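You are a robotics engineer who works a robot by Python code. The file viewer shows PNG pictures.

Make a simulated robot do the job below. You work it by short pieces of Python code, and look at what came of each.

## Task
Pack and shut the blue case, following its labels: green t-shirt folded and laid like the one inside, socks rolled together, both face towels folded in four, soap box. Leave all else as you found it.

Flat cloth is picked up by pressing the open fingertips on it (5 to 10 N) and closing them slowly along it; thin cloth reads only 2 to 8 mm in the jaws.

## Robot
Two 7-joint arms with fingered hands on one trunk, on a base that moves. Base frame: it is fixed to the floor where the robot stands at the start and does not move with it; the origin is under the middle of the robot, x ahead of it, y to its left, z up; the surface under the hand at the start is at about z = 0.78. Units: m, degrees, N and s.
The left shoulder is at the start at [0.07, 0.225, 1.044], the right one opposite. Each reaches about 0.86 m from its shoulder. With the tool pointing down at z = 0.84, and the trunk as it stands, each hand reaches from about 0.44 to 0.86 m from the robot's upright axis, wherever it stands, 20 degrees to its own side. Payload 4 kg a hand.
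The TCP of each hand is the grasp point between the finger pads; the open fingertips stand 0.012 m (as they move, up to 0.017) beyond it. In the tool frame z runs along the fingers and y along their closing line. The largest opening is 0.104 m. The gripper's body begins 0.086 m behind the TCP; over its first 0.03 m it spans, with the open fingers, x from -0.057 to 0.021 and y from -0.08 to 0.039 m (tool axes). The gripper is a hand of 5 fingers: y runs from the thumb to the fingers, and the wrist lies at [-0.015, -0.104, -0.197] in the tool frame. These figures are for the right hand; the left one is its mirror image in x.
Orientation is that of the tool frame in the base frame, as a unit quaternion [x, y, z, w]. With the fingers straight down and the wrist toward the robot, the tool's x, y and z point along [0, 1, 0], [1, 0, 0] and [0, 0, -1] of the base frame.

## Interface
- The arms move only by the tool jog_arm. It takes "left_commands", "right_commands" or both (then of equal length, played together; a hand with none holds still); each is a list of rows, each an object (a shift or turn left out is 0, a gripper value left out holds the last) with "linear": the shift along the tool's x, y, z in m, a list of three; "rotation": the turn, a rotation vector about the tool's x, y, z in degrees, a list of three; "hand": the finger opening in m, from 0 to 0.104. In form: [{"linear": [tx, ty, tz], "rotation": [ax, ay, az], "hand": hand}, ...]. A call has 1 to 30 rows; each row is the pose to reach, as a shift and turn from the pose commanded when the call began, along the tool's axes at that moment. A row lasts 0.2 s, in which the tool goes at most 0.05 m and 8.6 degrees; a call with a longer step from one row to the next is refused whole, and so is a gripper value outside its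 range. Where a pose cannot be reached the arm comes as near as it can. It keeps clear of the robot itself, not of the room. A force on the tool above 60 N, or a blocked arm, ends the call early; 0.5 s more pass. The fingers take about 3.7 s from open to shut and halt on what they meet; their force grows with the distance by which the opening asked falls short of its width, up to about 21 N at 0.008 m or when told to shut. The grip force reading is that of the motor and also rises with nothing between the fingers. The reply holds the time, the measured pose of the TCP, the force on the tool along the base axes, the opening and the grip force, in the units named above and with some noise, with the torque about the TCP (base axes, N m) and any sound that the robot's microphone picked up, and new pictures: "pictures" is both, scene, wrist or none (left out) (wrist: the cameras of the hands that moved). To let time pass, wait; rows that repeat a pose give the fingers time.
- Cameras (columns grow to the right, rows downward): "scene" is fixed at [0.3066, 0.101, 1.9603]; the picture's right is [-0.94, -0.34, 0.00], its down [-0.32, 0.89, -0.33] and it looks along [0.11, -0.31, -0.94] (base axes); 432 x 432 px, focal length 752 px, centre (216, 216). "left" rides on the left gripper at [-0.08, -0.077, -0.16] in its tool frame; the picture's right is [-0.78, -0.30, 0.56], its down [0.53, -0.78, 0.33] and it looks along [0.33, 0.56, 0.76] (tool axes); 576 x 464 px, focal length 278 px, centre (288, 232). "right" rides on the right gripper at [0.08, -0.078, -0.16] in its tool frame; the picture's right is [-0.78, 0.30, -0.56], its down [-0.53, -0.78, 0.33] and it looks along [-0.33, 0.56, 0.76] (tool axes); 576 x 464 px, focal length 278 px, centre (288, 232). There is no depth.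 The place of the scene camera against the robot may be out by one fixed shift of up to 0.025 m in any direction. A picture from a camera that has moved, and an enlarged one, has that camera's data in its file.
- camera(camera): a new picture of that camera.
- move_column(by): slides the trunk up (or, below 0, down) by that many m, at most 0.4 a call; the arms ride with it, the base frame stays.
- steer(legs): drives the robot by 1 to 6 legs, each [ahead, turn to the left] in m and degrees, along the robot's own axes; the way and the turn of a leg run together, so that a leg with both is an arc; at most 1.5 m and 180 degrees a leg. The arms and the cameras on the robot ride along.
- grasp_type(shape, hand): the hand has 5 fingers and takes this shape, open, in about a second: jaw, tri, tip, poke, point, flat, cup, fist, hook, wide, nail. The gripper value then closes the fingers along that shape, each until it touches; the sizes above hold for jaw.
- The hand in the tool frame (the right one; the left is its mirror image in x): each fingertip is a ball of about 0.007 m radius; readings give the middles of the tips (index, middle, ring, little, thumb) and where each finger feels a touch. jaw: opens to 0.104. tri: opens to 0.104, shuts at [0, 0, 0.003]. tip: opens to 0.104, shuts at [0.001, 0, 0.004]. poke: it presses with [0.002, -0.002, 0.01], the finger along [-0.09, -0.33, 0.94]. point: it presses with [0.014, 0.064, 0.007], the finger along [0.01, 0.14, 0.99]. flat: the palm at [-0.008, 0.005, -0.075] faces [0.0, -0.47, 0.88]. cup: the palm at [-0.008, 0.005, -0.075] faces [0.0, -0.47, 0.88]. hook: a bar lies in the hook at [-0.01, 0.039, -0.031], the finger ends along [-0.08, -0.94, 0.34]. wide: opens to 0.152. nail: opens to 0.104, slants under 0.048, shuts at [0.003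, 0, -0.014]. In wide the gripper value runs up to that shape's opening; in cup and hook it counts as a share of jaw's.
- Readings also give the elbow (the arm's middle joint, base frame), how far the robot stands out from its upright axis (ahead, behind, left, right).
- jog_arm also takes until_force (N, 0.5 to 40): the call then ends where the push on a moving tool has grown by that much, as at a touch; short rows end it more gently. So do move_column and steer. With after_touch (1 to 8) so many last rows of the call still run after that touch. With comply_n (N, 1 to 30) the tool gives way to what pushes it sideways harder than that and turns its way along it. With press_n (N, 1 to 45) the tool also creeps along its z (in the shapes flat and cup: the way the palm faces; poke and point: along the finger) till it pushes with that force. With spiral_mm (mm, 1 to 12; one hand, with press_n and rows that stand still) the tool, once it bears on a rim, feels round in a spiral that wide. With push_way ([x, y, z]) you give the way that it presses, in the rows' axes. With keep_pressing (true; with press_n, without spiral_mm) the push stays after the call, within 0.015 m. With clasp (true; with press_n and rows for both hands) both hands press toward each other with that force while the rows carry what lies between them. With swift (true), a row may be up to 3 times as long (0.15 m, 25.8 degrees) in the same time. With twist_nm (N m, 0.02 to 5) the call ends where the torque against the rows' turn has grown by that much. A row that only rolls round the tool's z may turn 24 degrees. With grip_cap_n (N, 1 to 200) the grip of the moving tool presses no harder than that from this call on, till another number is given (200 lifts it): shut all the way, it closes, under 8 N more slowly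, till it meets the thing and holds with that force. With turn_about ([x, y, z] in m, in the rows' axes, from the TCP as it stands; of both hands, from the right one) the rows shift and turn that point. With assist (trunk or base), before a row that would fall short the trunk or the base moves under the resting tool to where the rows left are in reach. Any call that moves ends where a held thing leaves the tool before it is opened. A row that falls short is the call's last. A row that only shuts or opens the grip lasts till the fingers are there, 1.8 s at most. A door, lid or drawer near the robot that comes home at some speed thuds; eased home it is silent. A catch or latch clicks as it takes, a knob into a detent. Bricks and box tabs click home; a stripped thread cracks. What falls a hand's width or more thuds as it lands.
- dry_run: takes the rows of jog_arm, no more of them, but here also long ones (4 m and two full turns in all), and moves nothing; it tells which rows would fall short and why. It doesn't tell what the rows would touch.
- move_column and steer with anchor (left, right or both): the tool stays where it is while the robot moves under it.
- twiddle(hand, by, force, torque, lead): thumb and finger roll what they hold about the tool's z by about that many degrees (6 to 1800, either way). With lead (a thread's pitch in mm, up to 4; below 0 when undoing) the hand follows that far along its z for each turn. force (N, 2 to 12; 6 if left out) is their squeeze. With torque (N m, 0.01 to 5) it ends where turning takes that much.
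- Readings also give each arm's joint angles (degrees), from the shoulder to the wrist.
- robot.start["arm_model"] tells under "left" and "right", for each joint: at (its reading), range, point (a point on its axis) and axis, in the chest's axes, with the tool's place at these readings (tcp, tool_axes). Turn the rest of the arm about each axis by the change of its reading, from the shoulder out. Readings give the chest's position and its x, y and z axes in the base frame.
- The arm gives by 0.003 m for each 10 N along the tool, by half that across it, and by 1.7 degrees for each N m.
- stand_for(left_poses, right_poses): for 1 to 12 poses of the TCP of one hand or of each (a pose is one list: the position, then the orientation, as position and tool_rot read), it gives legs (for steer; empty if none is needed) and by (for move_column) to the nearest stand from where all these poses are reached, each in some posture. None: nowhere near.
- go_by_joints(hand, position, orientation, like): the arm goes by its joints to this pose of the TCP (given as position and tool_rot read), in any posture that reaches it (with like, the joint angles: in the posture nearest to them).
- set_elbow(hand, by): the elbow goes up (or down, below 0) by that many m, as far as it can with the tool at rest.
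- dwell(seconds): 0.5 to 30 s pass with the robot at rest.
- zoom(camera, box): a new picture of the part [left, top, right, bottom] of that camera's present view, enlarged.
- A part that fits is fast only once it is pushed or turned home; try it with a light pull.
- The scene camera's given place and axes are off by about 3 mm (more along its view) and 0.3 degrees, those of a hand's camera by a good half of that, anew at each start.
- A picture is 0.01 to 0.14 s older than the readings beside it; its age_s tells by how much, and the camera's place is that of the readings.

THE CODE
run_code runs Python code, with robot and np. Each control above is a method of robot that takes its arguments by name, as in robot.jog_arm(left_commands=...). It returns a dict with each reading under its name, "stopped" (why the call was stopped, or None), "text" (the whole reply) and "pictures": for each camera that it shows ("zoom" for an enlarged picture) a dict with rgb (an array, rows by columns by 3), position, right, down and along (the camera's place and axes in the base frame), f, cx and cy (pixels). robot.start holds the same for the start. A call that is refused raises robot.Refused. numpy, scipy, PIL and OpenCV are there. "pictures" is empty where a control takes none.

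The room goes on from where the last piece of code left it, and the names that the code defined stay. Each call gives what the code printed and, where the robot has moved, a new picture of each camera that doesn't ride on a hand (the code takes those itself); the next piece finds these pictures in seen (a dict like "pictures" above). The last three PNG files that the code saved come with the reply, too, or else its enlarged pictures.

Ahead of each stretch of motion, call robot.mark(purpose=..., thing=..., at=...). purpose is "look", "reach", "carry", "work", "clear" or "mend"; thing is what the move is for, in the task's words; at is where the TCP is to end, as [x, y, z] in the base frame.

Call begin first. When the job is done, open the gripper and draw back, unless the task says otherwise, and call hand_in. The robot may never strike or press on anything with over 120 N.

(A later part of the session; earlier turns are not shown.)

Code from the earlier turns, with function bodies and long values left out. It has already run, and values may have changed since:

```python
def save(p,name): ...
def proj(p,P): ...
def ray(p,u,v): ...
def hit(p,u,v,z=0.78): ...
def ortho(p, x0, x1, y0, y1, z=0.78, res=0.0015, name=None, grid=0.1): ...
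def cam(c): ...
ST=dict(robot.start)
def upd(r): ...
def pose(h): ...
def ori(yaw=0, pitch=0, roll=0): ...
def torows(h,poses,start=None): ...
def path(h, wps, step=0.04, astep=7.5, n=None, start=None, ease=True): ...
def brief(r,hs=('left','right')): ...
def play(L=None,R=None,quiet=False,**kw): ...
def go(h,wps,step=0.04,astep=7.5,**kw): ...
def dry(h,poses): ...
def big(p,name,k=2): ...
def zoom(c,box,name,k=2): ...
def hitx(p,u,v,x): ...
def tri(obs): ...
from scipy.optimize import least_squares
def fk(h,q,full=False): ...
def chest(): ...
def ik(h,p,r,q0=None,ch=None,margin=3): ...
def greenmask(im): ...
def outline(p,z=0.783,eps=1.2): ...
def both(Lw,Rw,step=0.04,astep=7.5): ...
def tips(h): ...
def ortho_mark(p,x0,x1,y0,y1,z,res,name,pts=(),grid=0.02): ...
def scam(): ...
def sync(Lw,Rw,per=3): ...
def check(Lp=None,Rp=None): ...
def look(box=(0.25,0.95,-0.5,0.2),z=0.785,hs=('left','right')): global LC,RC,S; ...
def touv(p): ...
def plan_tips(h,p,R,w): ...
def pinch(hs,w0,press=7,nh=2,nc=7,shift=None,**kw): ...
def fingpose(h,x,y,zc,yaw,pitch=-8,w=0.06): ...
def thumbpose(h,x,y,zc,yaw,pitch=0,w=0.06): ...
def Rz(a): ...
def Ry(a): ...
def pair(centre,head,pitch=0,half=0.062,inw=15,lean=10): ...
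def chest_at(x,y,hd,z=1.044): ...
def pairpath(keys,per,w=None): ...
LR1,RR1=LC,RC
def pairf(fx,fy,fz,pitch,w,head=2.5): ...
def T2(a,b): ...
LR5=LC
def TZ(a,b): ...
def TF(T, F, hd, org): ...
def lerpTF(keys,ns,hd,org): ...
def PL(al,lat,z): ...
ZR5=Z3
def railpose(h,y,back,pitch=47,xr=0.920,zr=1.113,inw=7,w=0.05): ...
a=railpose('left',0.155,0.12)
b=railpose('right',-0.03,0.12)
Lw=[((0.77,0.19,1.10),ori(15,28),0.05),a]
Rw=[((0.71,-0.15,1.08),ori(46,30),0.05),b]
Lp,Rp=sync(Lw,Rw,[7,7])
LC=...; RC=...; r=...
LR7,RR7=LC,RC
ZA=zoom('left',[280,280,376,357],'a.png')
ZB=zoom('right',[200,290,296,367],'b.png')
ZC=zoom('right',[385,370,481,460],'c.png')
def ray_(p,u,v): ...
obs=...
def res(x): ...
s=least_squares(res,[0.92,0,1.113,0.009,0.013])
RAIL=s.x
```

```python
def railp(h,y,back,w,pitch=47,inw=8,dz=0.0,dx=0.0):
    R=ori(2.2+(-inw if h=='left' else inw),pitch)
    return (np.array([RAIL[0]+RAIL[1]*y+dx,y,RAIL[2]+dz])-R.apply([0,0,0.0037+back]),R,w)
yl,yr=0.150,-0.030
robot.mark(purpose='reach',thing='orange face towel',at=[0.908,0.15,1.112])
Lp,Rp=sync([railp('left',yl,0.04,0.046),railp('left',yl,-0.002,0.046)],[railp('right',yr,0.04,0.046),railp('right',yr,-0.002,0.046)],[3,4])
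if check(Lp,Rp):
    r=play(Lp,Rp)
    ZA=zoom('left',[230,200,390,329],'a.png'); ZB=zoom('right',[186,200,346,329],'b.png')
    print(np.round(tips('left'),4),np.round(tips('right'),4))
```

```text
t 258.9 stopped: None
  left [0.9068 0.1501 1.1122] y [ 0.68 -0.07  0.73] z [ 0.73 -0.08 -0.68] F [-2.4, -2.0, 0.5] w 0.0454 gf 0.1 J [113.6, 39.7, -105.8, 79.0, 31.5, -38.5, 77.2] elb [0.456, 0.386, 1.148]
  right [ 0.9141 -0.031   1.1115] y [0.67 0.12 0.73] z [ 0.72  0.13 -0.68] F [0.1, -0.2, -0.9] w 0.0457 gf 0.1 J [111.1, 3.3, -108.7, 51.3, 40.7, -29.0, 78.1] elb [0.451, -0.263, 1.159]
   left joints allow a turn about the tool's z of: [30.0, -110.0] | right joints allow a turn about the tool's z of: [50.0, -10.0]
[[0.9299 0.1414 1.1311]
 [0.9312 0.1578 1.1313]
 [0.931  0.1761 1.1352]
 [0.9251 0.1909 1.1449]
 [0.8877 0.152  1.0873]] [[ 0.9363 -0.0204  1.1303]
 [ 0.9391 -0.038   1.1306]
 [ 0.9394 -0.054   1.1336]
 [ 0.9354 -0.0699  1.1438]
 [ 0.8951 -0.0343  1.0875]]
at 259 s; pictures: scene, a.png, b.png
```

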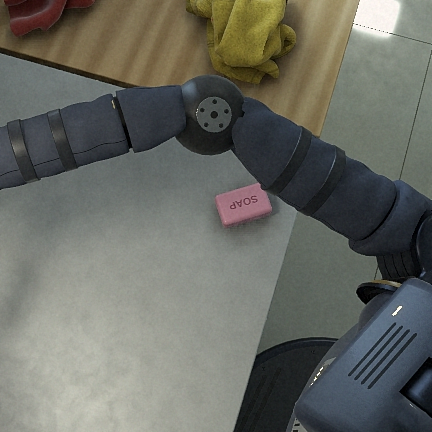

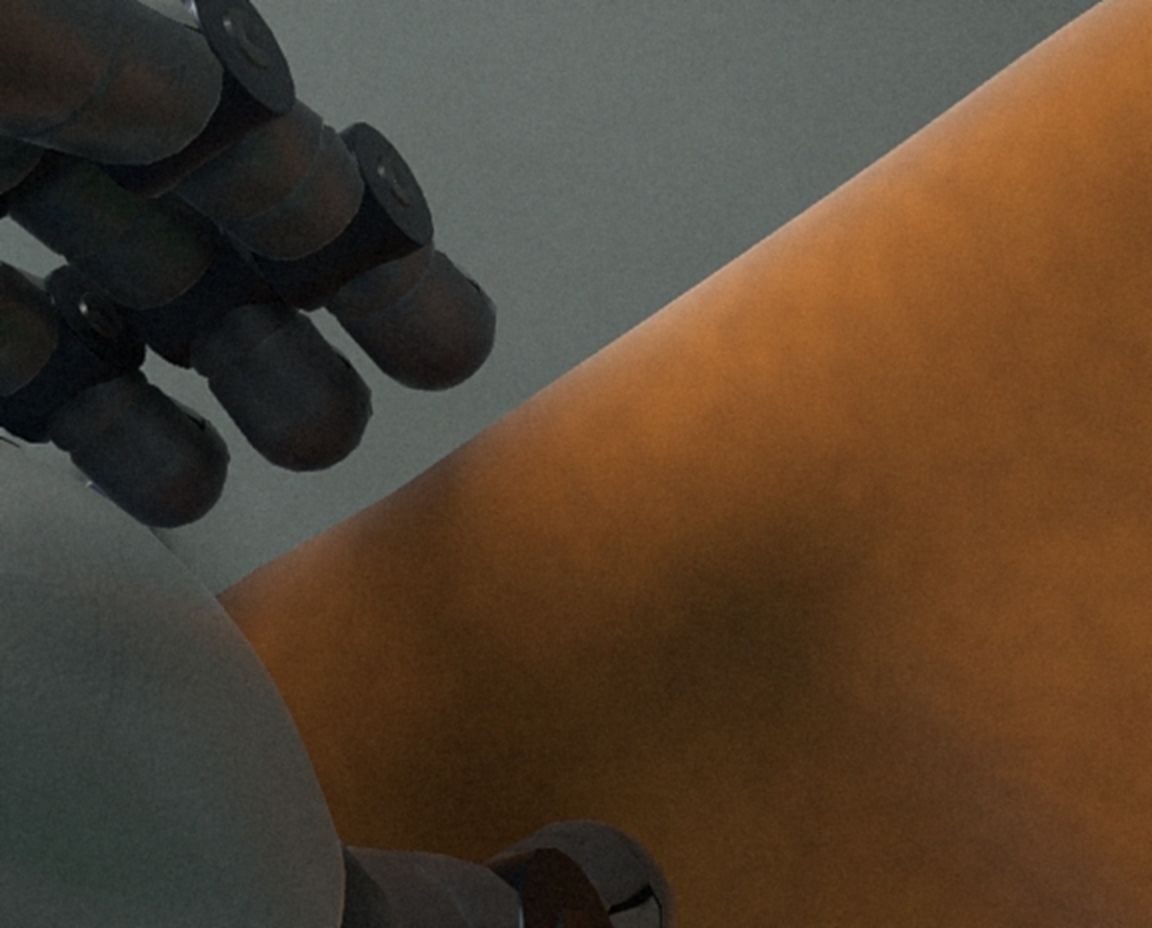

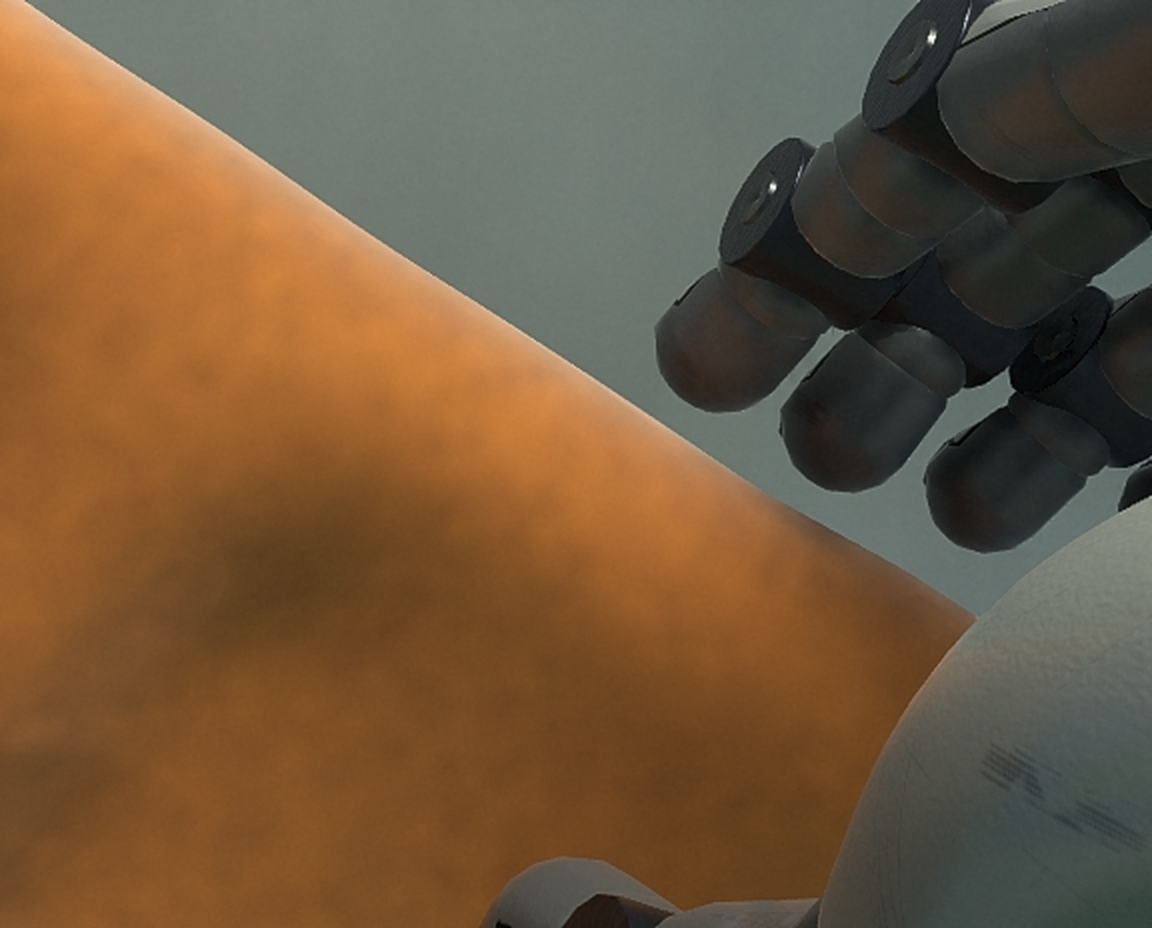

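```python
obs+=[(ZA,450,455,2),(ZA,900,145,2),(ZA,650,318,2),(ZB,700,445,2),(ZB,300,197,2),(ZB,500,322,2)]
s=least_squares(res,RAIL); print(np.round(s.x,4),np.round(s.fun,1)); RAIL=s.x
a=railp('left',yl,-0.003,0.0); b=railp('right',yr,-0.003,0.0)
Lp=[(a[0],a[1],w) for w in(0.040,0.034,0.028,0.022,0.016,0.012)]; Rp=[(b[0],b[1],w) for w in(0.040,0.034,0.028,0.022,0.016,0.012)]
r=play(Lp,Rp,grip_cap_n=8)
ZA=zoom('left',[230,220,390,349],'a.png'); ZB=zoom('right',[186,220,346,349],'b.png')
print(np.round(tips('left'),4),np.round(tips('right'),4))
```

```text
[ 0.9147 -0.0385  1.1104  0.0076  0.0131] [ 0.7  0.7  0.4  0.2 -1.1 -1.1 -1.6 -1.5  0.2  0.5  0.1  0.4 -0.1  0.2
  1.7  0.3  2.1  1.3 -1.1  0.6 -0.1  1.4 -3.8 -2.2  2.3  3.6 -0.9 -0.3
  0.1  0.3  0.1 -0.2 -2.  -1.2]
t 261.4 stopped: None
  left [0.9082 0.1498 1.1112] y [ 0.68 -0.07  0.73] z [ 0.73 -0.07 -0.68] F [-3.0, -2.4, 0.5] w 0.0248 gf 8.0 J [113.3, 39.3, -105.7, 78.6, 31.1, -39.1, 77.5] elb [0.458, 0.384, 1.147]
  right [ 0.9153 -0.0294  1.1112] y [0.67 0.12 0.73] z [ 0.72  0.13 -0.68] F [-0.1, 0.2, -0.5] w 0.0252 gf 8.2 J [110.9, 2.8, -108.7, 50.6, 40.8, -28.8, 77.9] elb [0.452, -0.26, 1.158]
   left joints allow a turn about the tool's z of: [30.0, -110.0] | right joints allow a turn about the tool's z of: [50.0, -10.0]
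[[0.9236 0.142  1.122 ]
 [0.9246 0.1595 1.1228]
 [0.9225 0.1769 1.1226]
 [0.9143 0.1912 1.1311]
 [0.898  0.1497 1.0973]] [[ 0.9302 -0.0206  1.1226]
 [ 0.932  -0.0372  1.1232]
 [ 0.9329 -0.0555  1.123 ]
 [ 0.9253 -0.072   1.132 ]
 [ 0.9059 -0.0313  1.0977]]
at 262 s; pictures: scene, a.png, b.png
```

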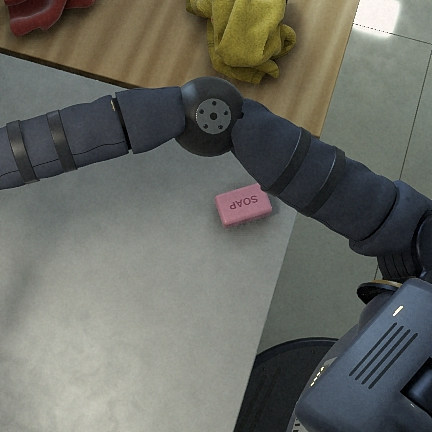

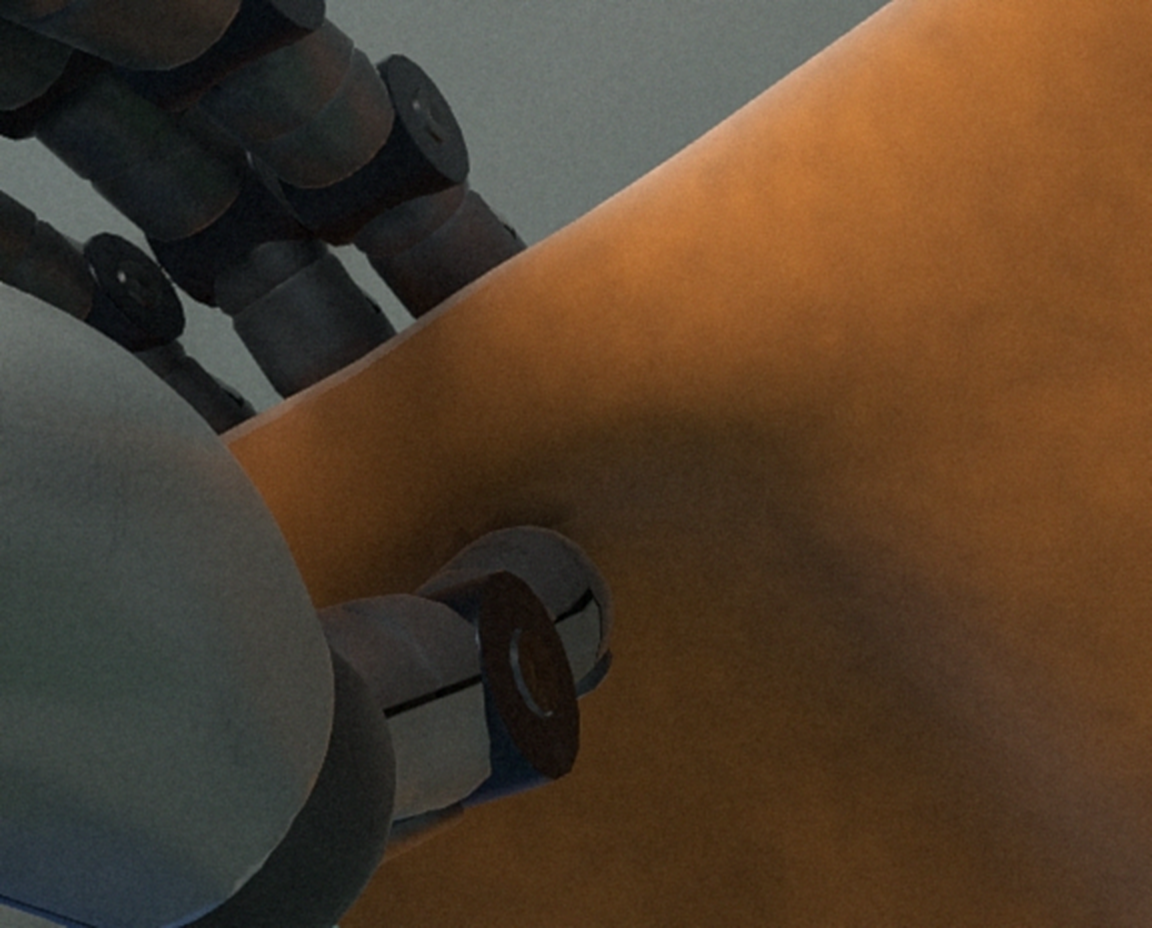

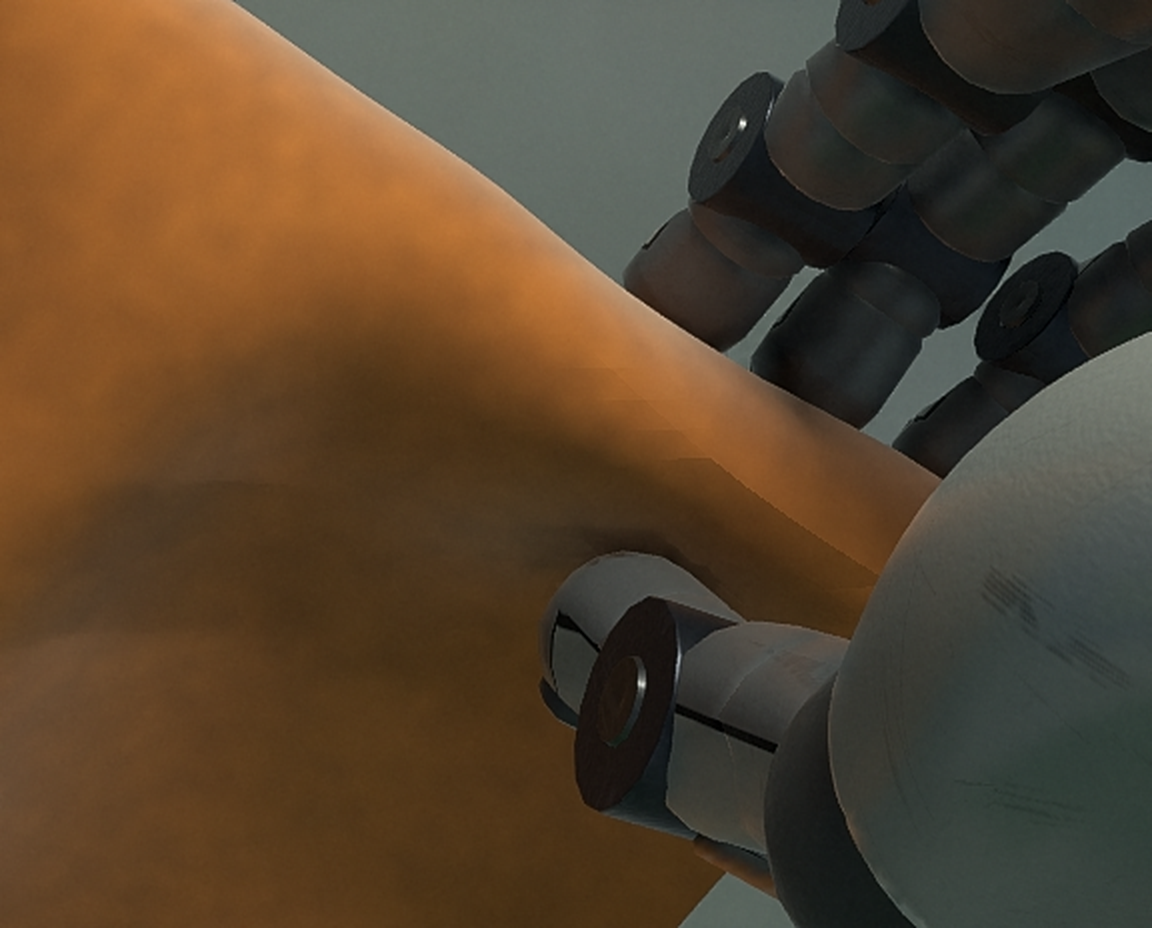

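```python
robot.mark(purpose='carry',thing='orange face towel',at=[0.886,0.152,1.133])
bs=[0.0,0.003,0.006,0.008,0.010,0.012,0.0135,0.015,0.0165,0.018,0.020,0.023,0.028]
Lp=[railp('left',yl,b,0.0) for b in bs]; Rp=[railp('right',yr,b,0.0) for b in bs]
r=play(Lp,Rp,grip_cap_n=10)
ZA=zoom('left',[230,220,390,349],'a.png'); ZB=zoom('right',[186,220,346,349],'b.png')
print(np.round(tips('left'),4),np.round(tips('right'),4))
```

```text
t 265.6 stopped: None
  left [0.8858 0.1523 1.1322] y [ 0.68 -0.07  0.73] z [ 0.73 -0.08 -0.68] F [-0.6, -1.7, -1.0] w 0.0108 gf 10.3 J [117.4, 41.7, -106.6, 83.3, 34.3, -40.9, 75.9] elb [0.444, 0.397, 1.159]
  right [ 0.8932 -0.0347  1.1317] y [0.67 0.13 0.73] z [ 0.72  0.13 -0.68] F [0.1, 1.2, -1.1] w 0.0127 gf 10.0 J [114.1, 6.9, -107.4, 58.3, 41.0, -32.0, 77.6] elb [0.442, -0.2829, 1.174]
   left joints allow a turn about the tool's z of: [30.0, -120.0] | right joints allow a turn about the tool's z of: [60.0, -20.0]
[[0.8957 0.1447 1.137 ]
 [0.8969 0.1621 1.138 ]
 [0.8934 0.1788 1.137 ]
 [0.8886 0.1952 1.147 ]
 [0.8814 0.1522 1.1263]] [[ 0.9021 -0.0273  1.1377]
 [ 0.9058 -0.0435  1.1394]
 [ 0.9048 -0.0612  1.1383]
 [ 0.8996 -0.0769  1.1478]
 [ 0.8901 -0.0342  1.1261]]
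at 267 s; pictures: scene, a.png, b.png
```

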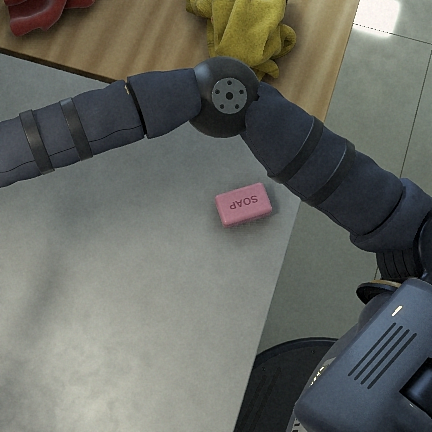

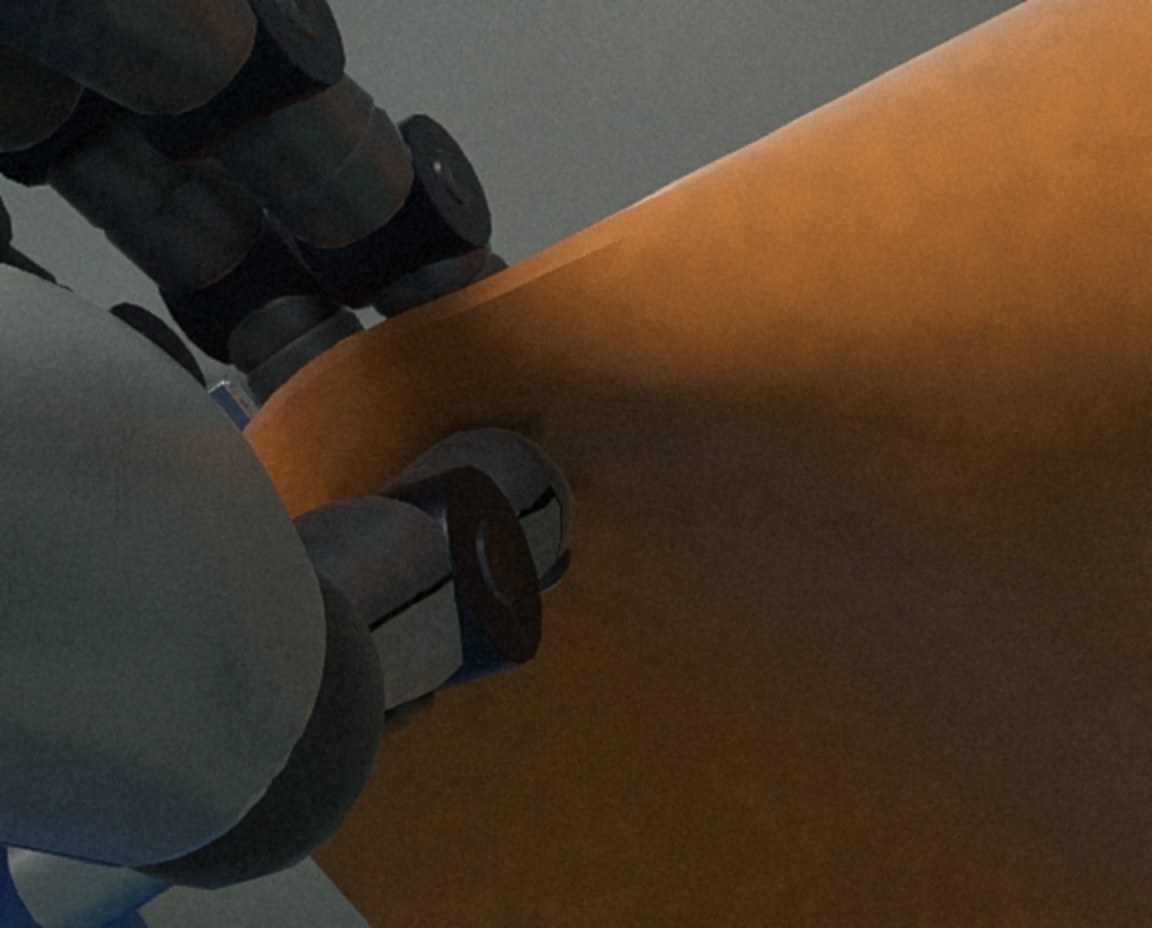

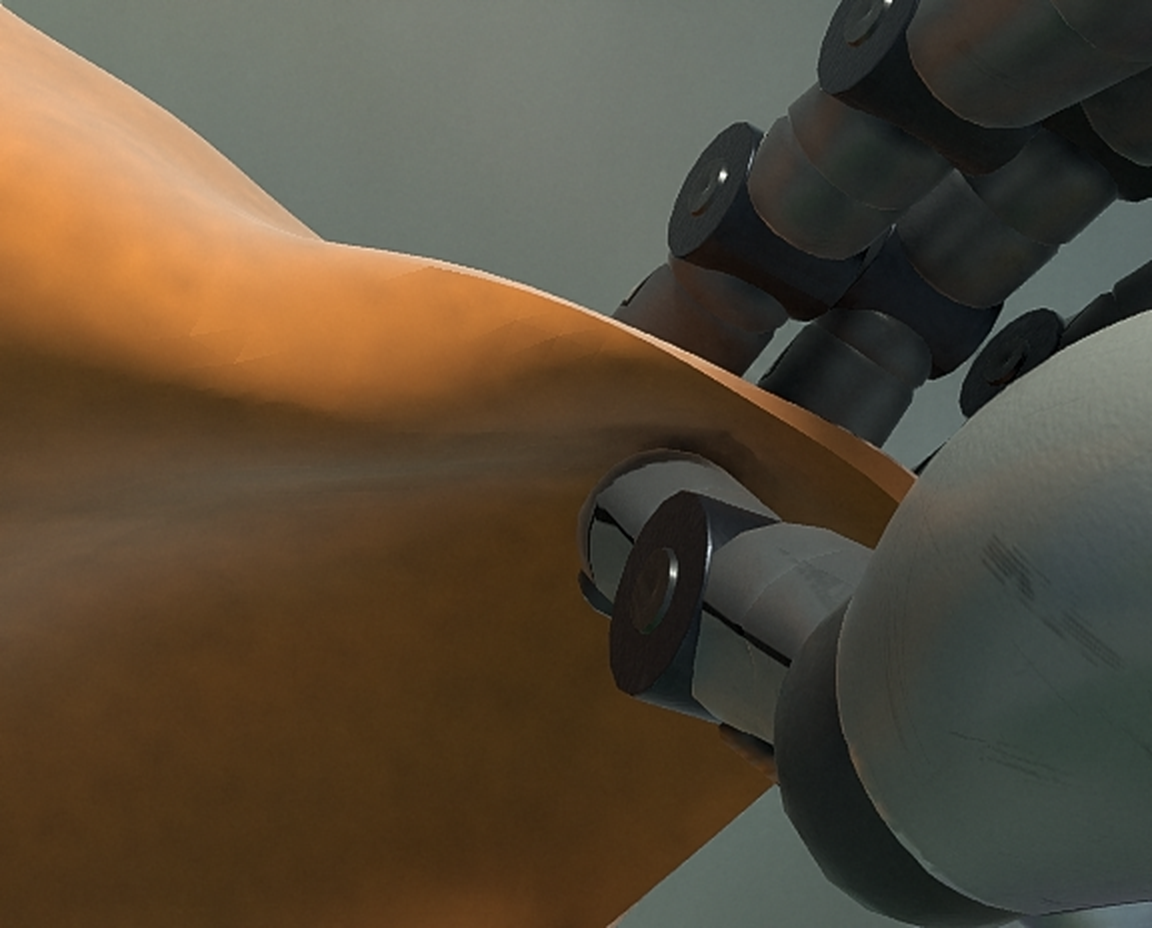

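```python
def pr2(x,yc,z,pitch,half=0.092,inw=8,hd=2.2,w=None):
    n=np.array([-np.sin(np.radians(hd)),np.cos(np.radians(hd)),0]); c=np.array([x,yc,z])
    L=(c+n*half,ori(hd-inw,pitch)); R=(c-n*half,ori(hd+inw,pitch))
    if w is not None: L+=(w,); R+=(w,)
    return L,R
def pr2path(keys,per,**kw):
    W=[pr2(*k[:4],w=(k[4] if len(k)>4 else None),**kw) for k in keys]
    return sync([w[0] for w in W],[w[1] for w in W],per)
robot.mark(purpose='carry',thing='orange face towel',at=[0.615,0.062,0.80])
Lp,Rp=pr2path([(0.85,0.058,1.17,44),(0.775,0.05,1.185,34),(0.73,0.01,1.10,18),(0.735,-0.03,0.97,8)],[3,4,4,5])
if check(Lp,Rp):
    r=play(Lp,Rp,grip_cap_n=12)
    LC=cam('left'); RC=cam('right'); big(LC,'a.png'); big(RC,'b.png')
```

```text
t 270.7 stopped: None
  left [0.732  0.0617 0.9699] y [ 0.98 -0.1   0.14] z [ 0.14 -0.02 -0.99] F [-1.7, -0.6, 1.3] w 0.0085 gf 11.6 J [119.7, 34.6, -111.4, 99.5, 70.4, -63.4, 72.5] elb [0.456, 0.3621, 1.18]
  right [ 0.7384 -0.1206  0.97  ] y [0.97 0.17 0.15] z [ 0.14  0.03 -0.99] F [-0.4, 1.2, 0.7] w 0.0079 gf 12.3 J [117.4, 25.9, -111.3, 88.8, 78.5, -51.2, 55.9] elb [0.401, -0.386, 1.18]
   left joints allow a turn about the tool's z of: [140.0, -130.0] | right joints allow a turn about the tool's z of: [120.0, -100.0]
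at 271 s; pictures: scene, a.png, b.png
```

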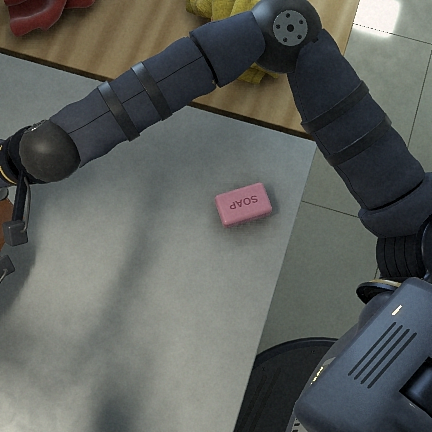

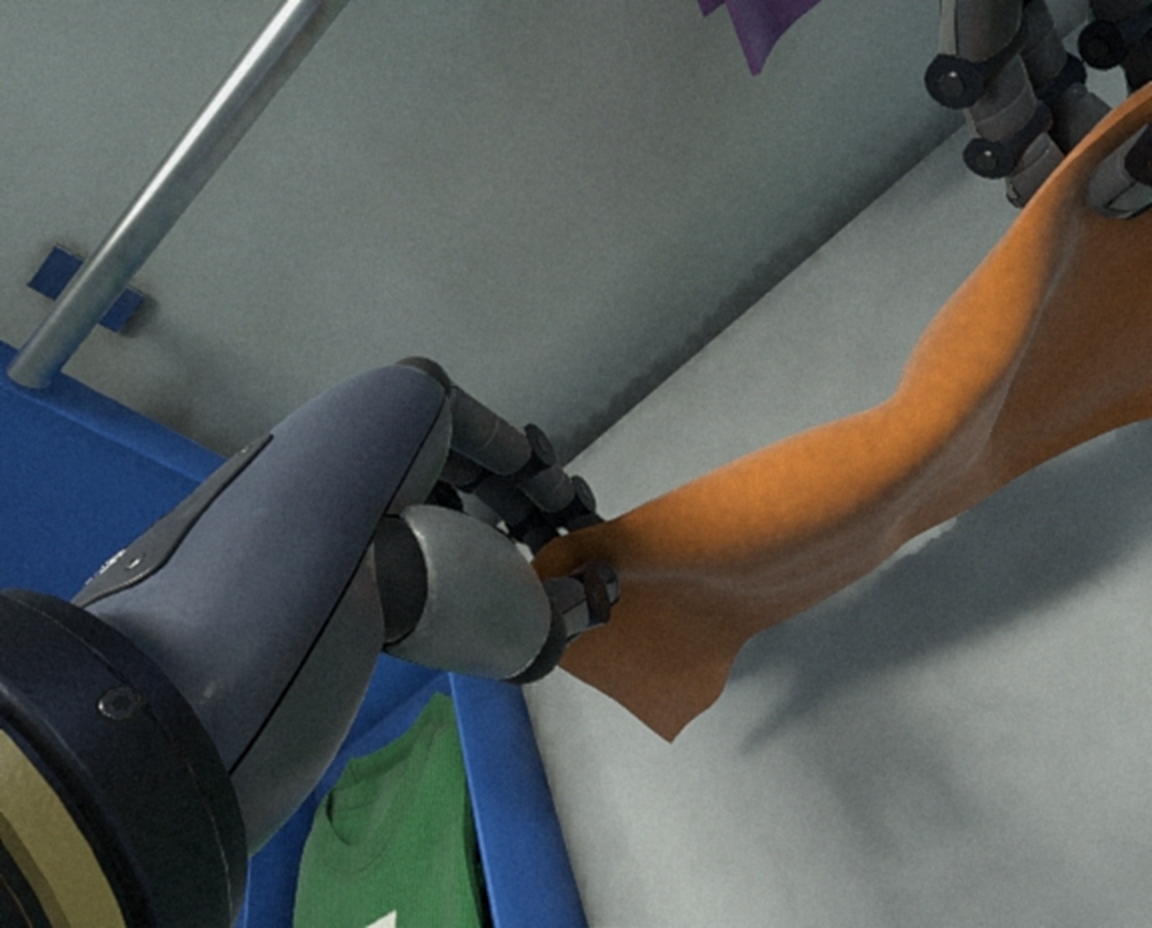

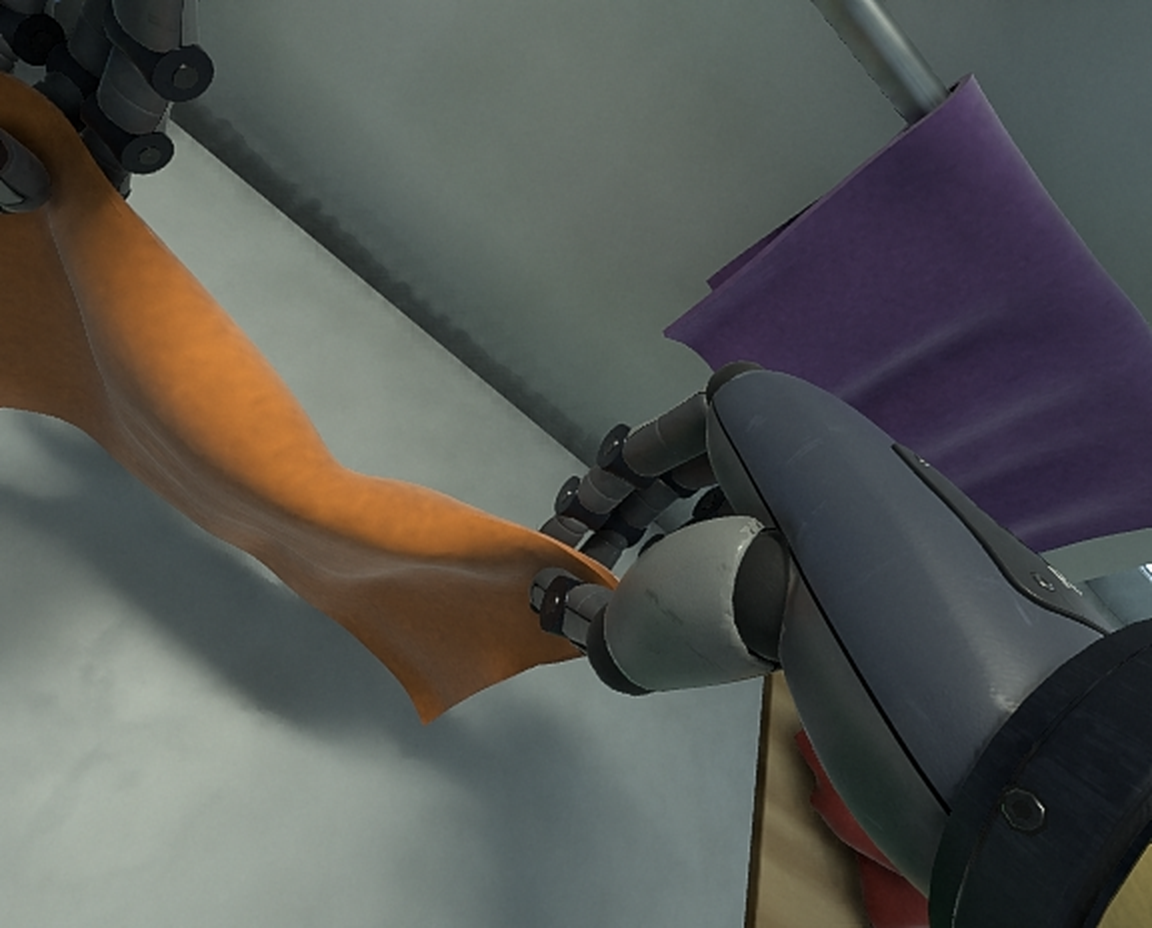

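```python
Lp,Rp=pr2path([(0.738,-0.03,0.935,12),(0.708,-0.031,0.898,15),(0.668,-0.033,0.858,18),(0.634,-0.034,0.822,21),(0.616,-0.035,0.802,22)],[2,2,3,3,3],half=0.093)
if check(Lp,Rp):
    r=play(Lp,Rp)
    LC=cam('left'); RC=cam('right'); big(LC,'a.png'); big(RC,'b.png')
```

```text
t 275.5 stopped: None
  left [0.6122 0.0585 0.8023] y [ 0.92 -0.09  0.37] z [ 0.37 -0.04 -0.93] F [-1.7, -0.1, -0.5] w 0.0048 gf 11.8 J [100.1, 35.7, -122.9, 131.3, 18.7, -82.1, 115.0] elb [0.483, 0.366, 1.084]
  right [ 0.6198 -0.1294  0.8021] y [0.91 0.17 0.37] z [ 0.36  0.07 -0.93] F [0.7, 1.8, 1.0] w 0.0078 gf 11.5 J [97.3, 39.0, -118.6, 124.7, 15.2, -61.7, 100.9] elb [0.386, -0.451, 1.071]
   left joints allow a turn about the tool's z of: [70.0, -70.0] | right joints allow a turn about the tool's z of: [100.0, -350.0]
at 276 s; pictures: scene, a.png, b.png
```

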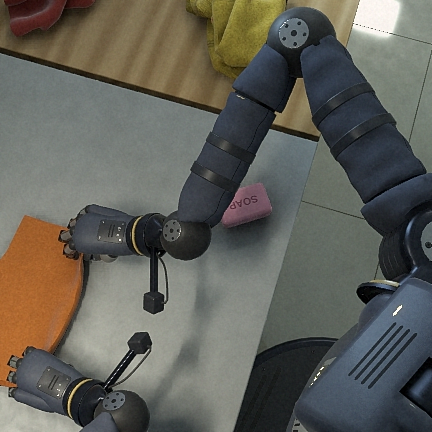

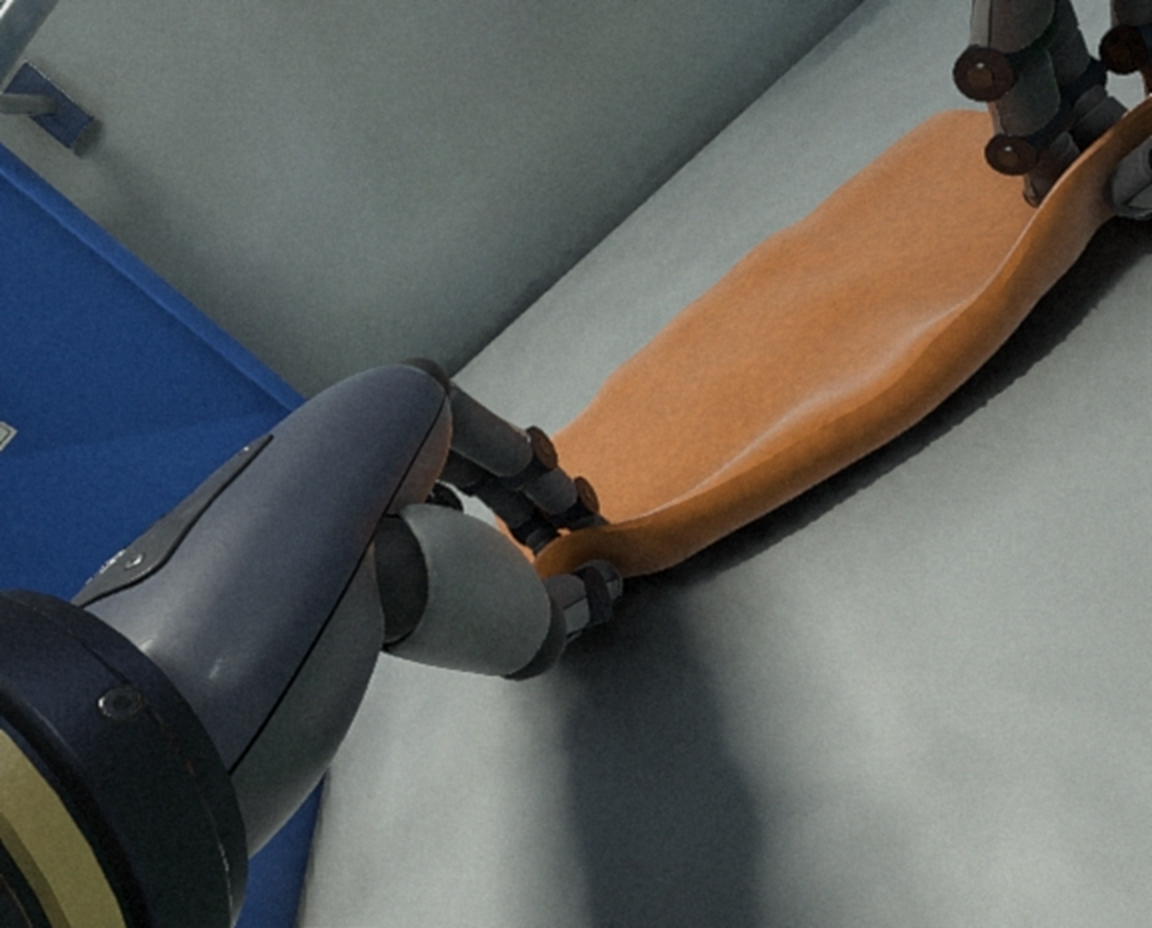

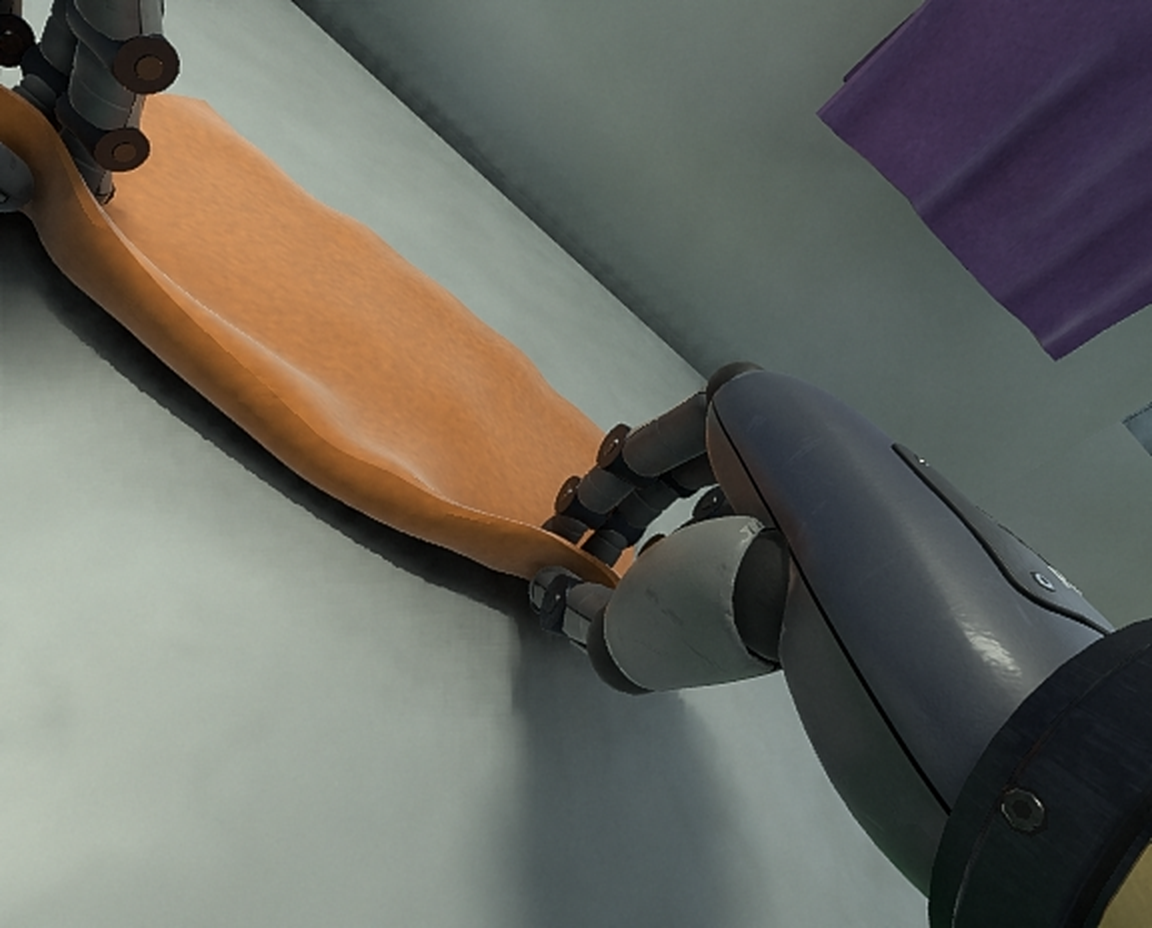

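```python
robot.mark(purpose='clear',thing='orange face towel',at=[0.66,0.02,0.92])
a1,b1=pr2(0.603,-0.035,0.807,18,half=0.093,w=0.035)
a2,b2=pr2(0.600,-0.035,0.845,14,half=0.097,w=0.05)
Lw=[a1,a2,((0.635,0.06,0.91),ori(-42,6),0.06),((0.67,0.03,0.925),ori(-88,0),0.06)]
Rw=[b1,b2,((0.62,-0.22,0.92),ori(22,14),0.05),((0.66,-0.31,0.97),ori(35,16),0.05)]
Lp,Rp=sync(Lw,Rw,[4,2,5,6])
if check(Lp,Rp):
    r=play(Lp,Rp)
    look(box=(0.52,0.82,-0.22,0.15),z=0.787)
```

```text
t 279.4 stopped: None
  left [0.6704 0.0291 0.9247] y [ 0.04 -1.   -0.  ] z [-0.  0. -1.] F [-3.8, -0.1, -1.2] w 0.0582 gf 0.0 J [105.4, 36.2, -100.2, 83.4, 126.0, -61.4, -41.6] elb [0.477, 0.367, 1.116]
  right [ 0.6596 -0.3099  0.9705] y [0.79 0.55 0.28] z [ 0.23  0.16 -0.96] F [1.1, 0.9, 1.3] w 0.0493 gf 0.1 J [119.2, 64.0, -113.0, 99.0, 113.7, -39.3, -13.7] elb [0.255, -0.532, 1.118]
   left joints allow a turn about the tool's z of: [80.0, -220.0] | right joints allow a turn about the tool's z of: [200.0, -150.0]
at 279 s; pictures: scene, a.png, b.png, c.png
```

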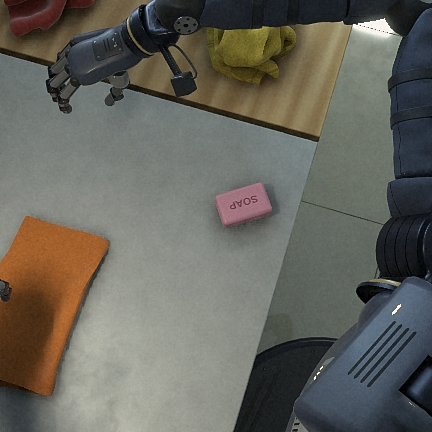

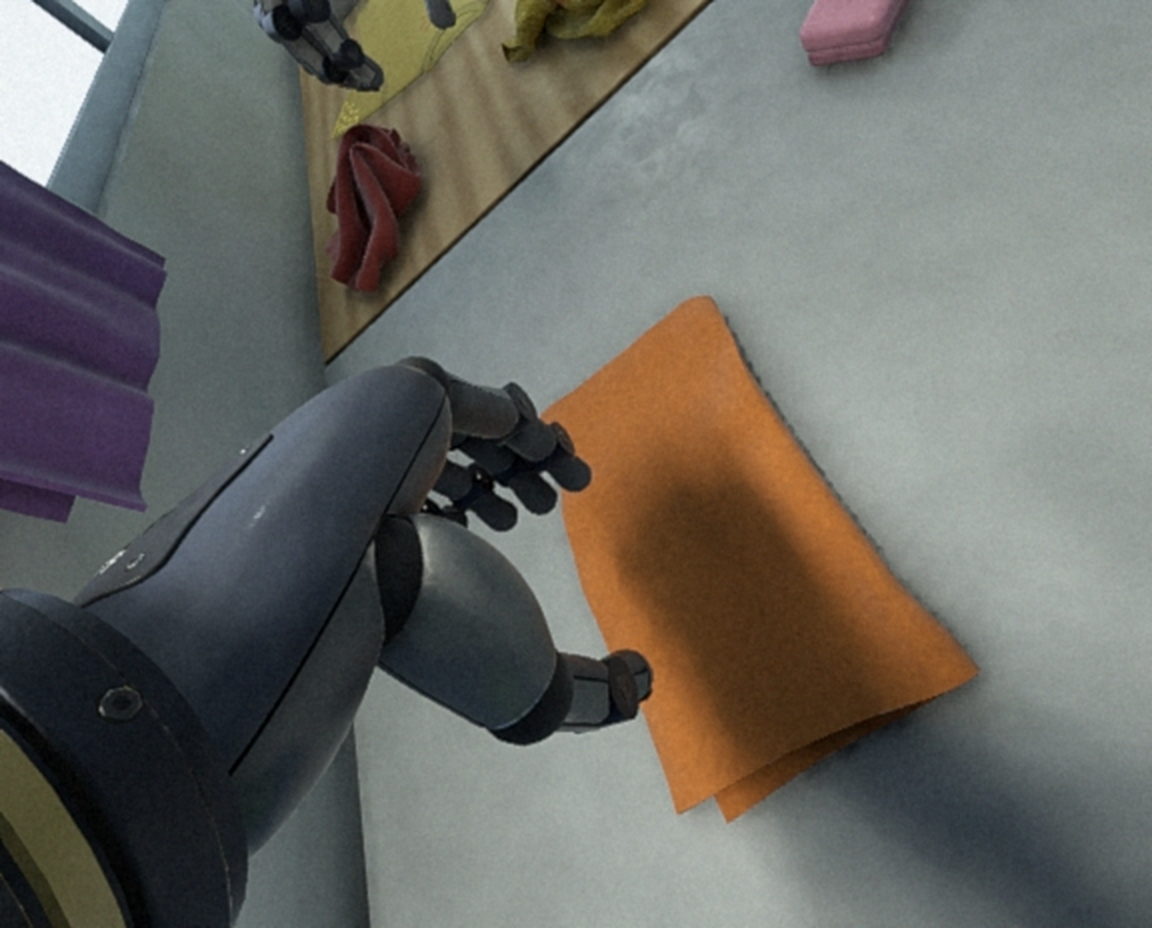

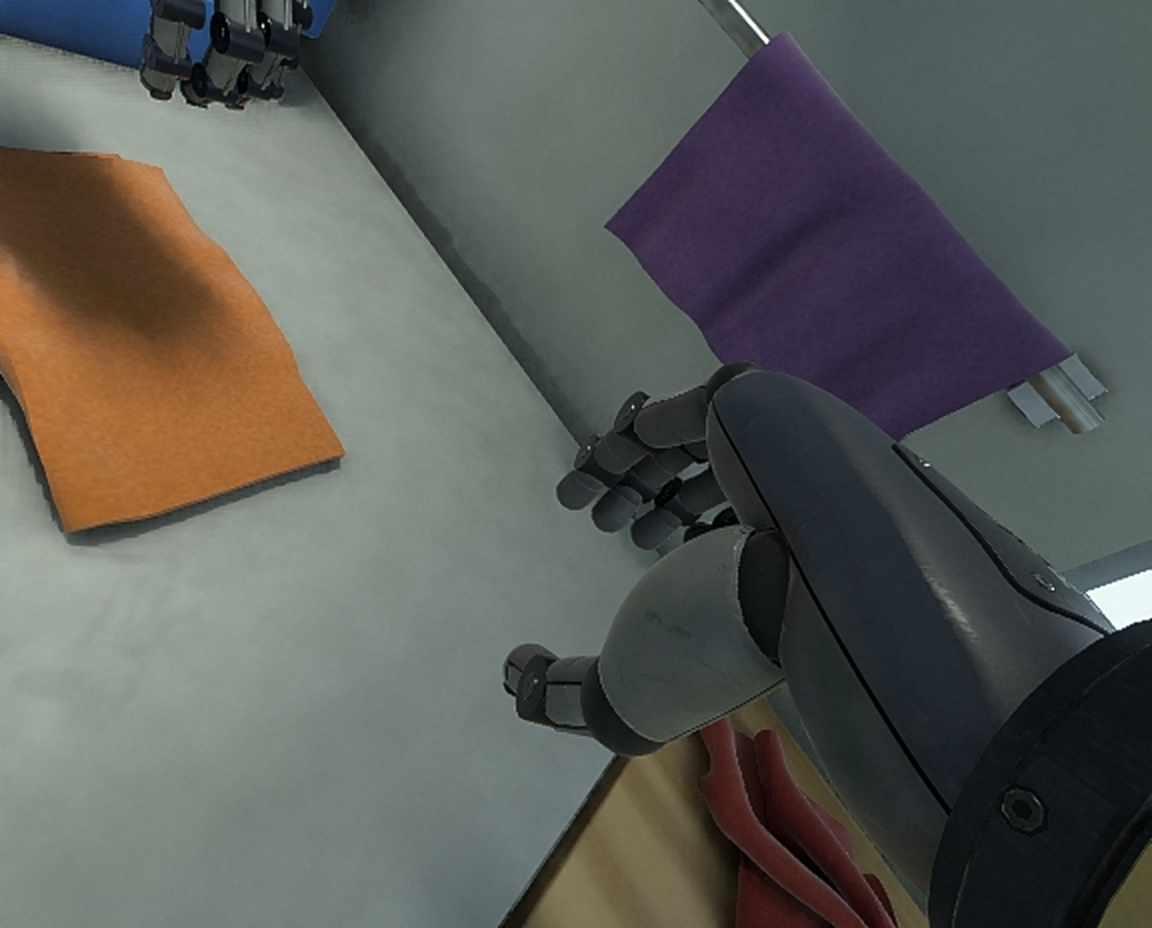

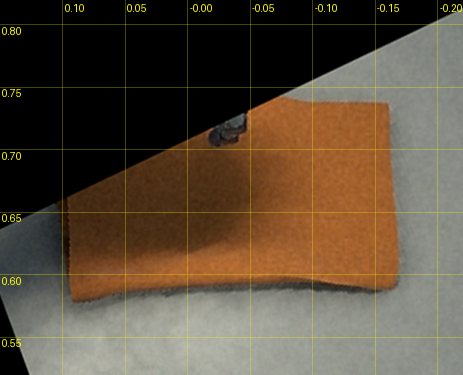

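```python
for nm,a,b in [('top far L',(677,813),(162,168)),('low far L',(728,823),(118,155)),('far R',(541,415),(345,455)),('fold R',(707,296),(70,533))]:
    q,e=tri([(LC,a[0]/2,a[1]/2),(RC,b[0]/2,b[1]/2)]); print(nm,np.round(q,4),e)
print('fold L',hit(LC,979/2,673/2,0.787))
ortho(LC,0.55,0.80,-0.2,0.14,z=0.786,res=0.0004,name='a.png',grid=0.02)
Z=zoom('right',[20,190,200,290],'b.png')
```

```text
top far L [0.73   0.1057 0.7901] [0.0018, 0.0018]
low far L [0.7072 0.1159 0.7868] [0.0021, 0.0021]
far R [ 0.7362 -0.1603  0.7896] [0.0018, 0.0018]
fold R [ 0.5898 -0.1655  0.7869] [0.0032, 0.0032]
fold L [0.5806166  0.09236872 0.787     ]
at 279 s; pictures: a.png, b.png
```

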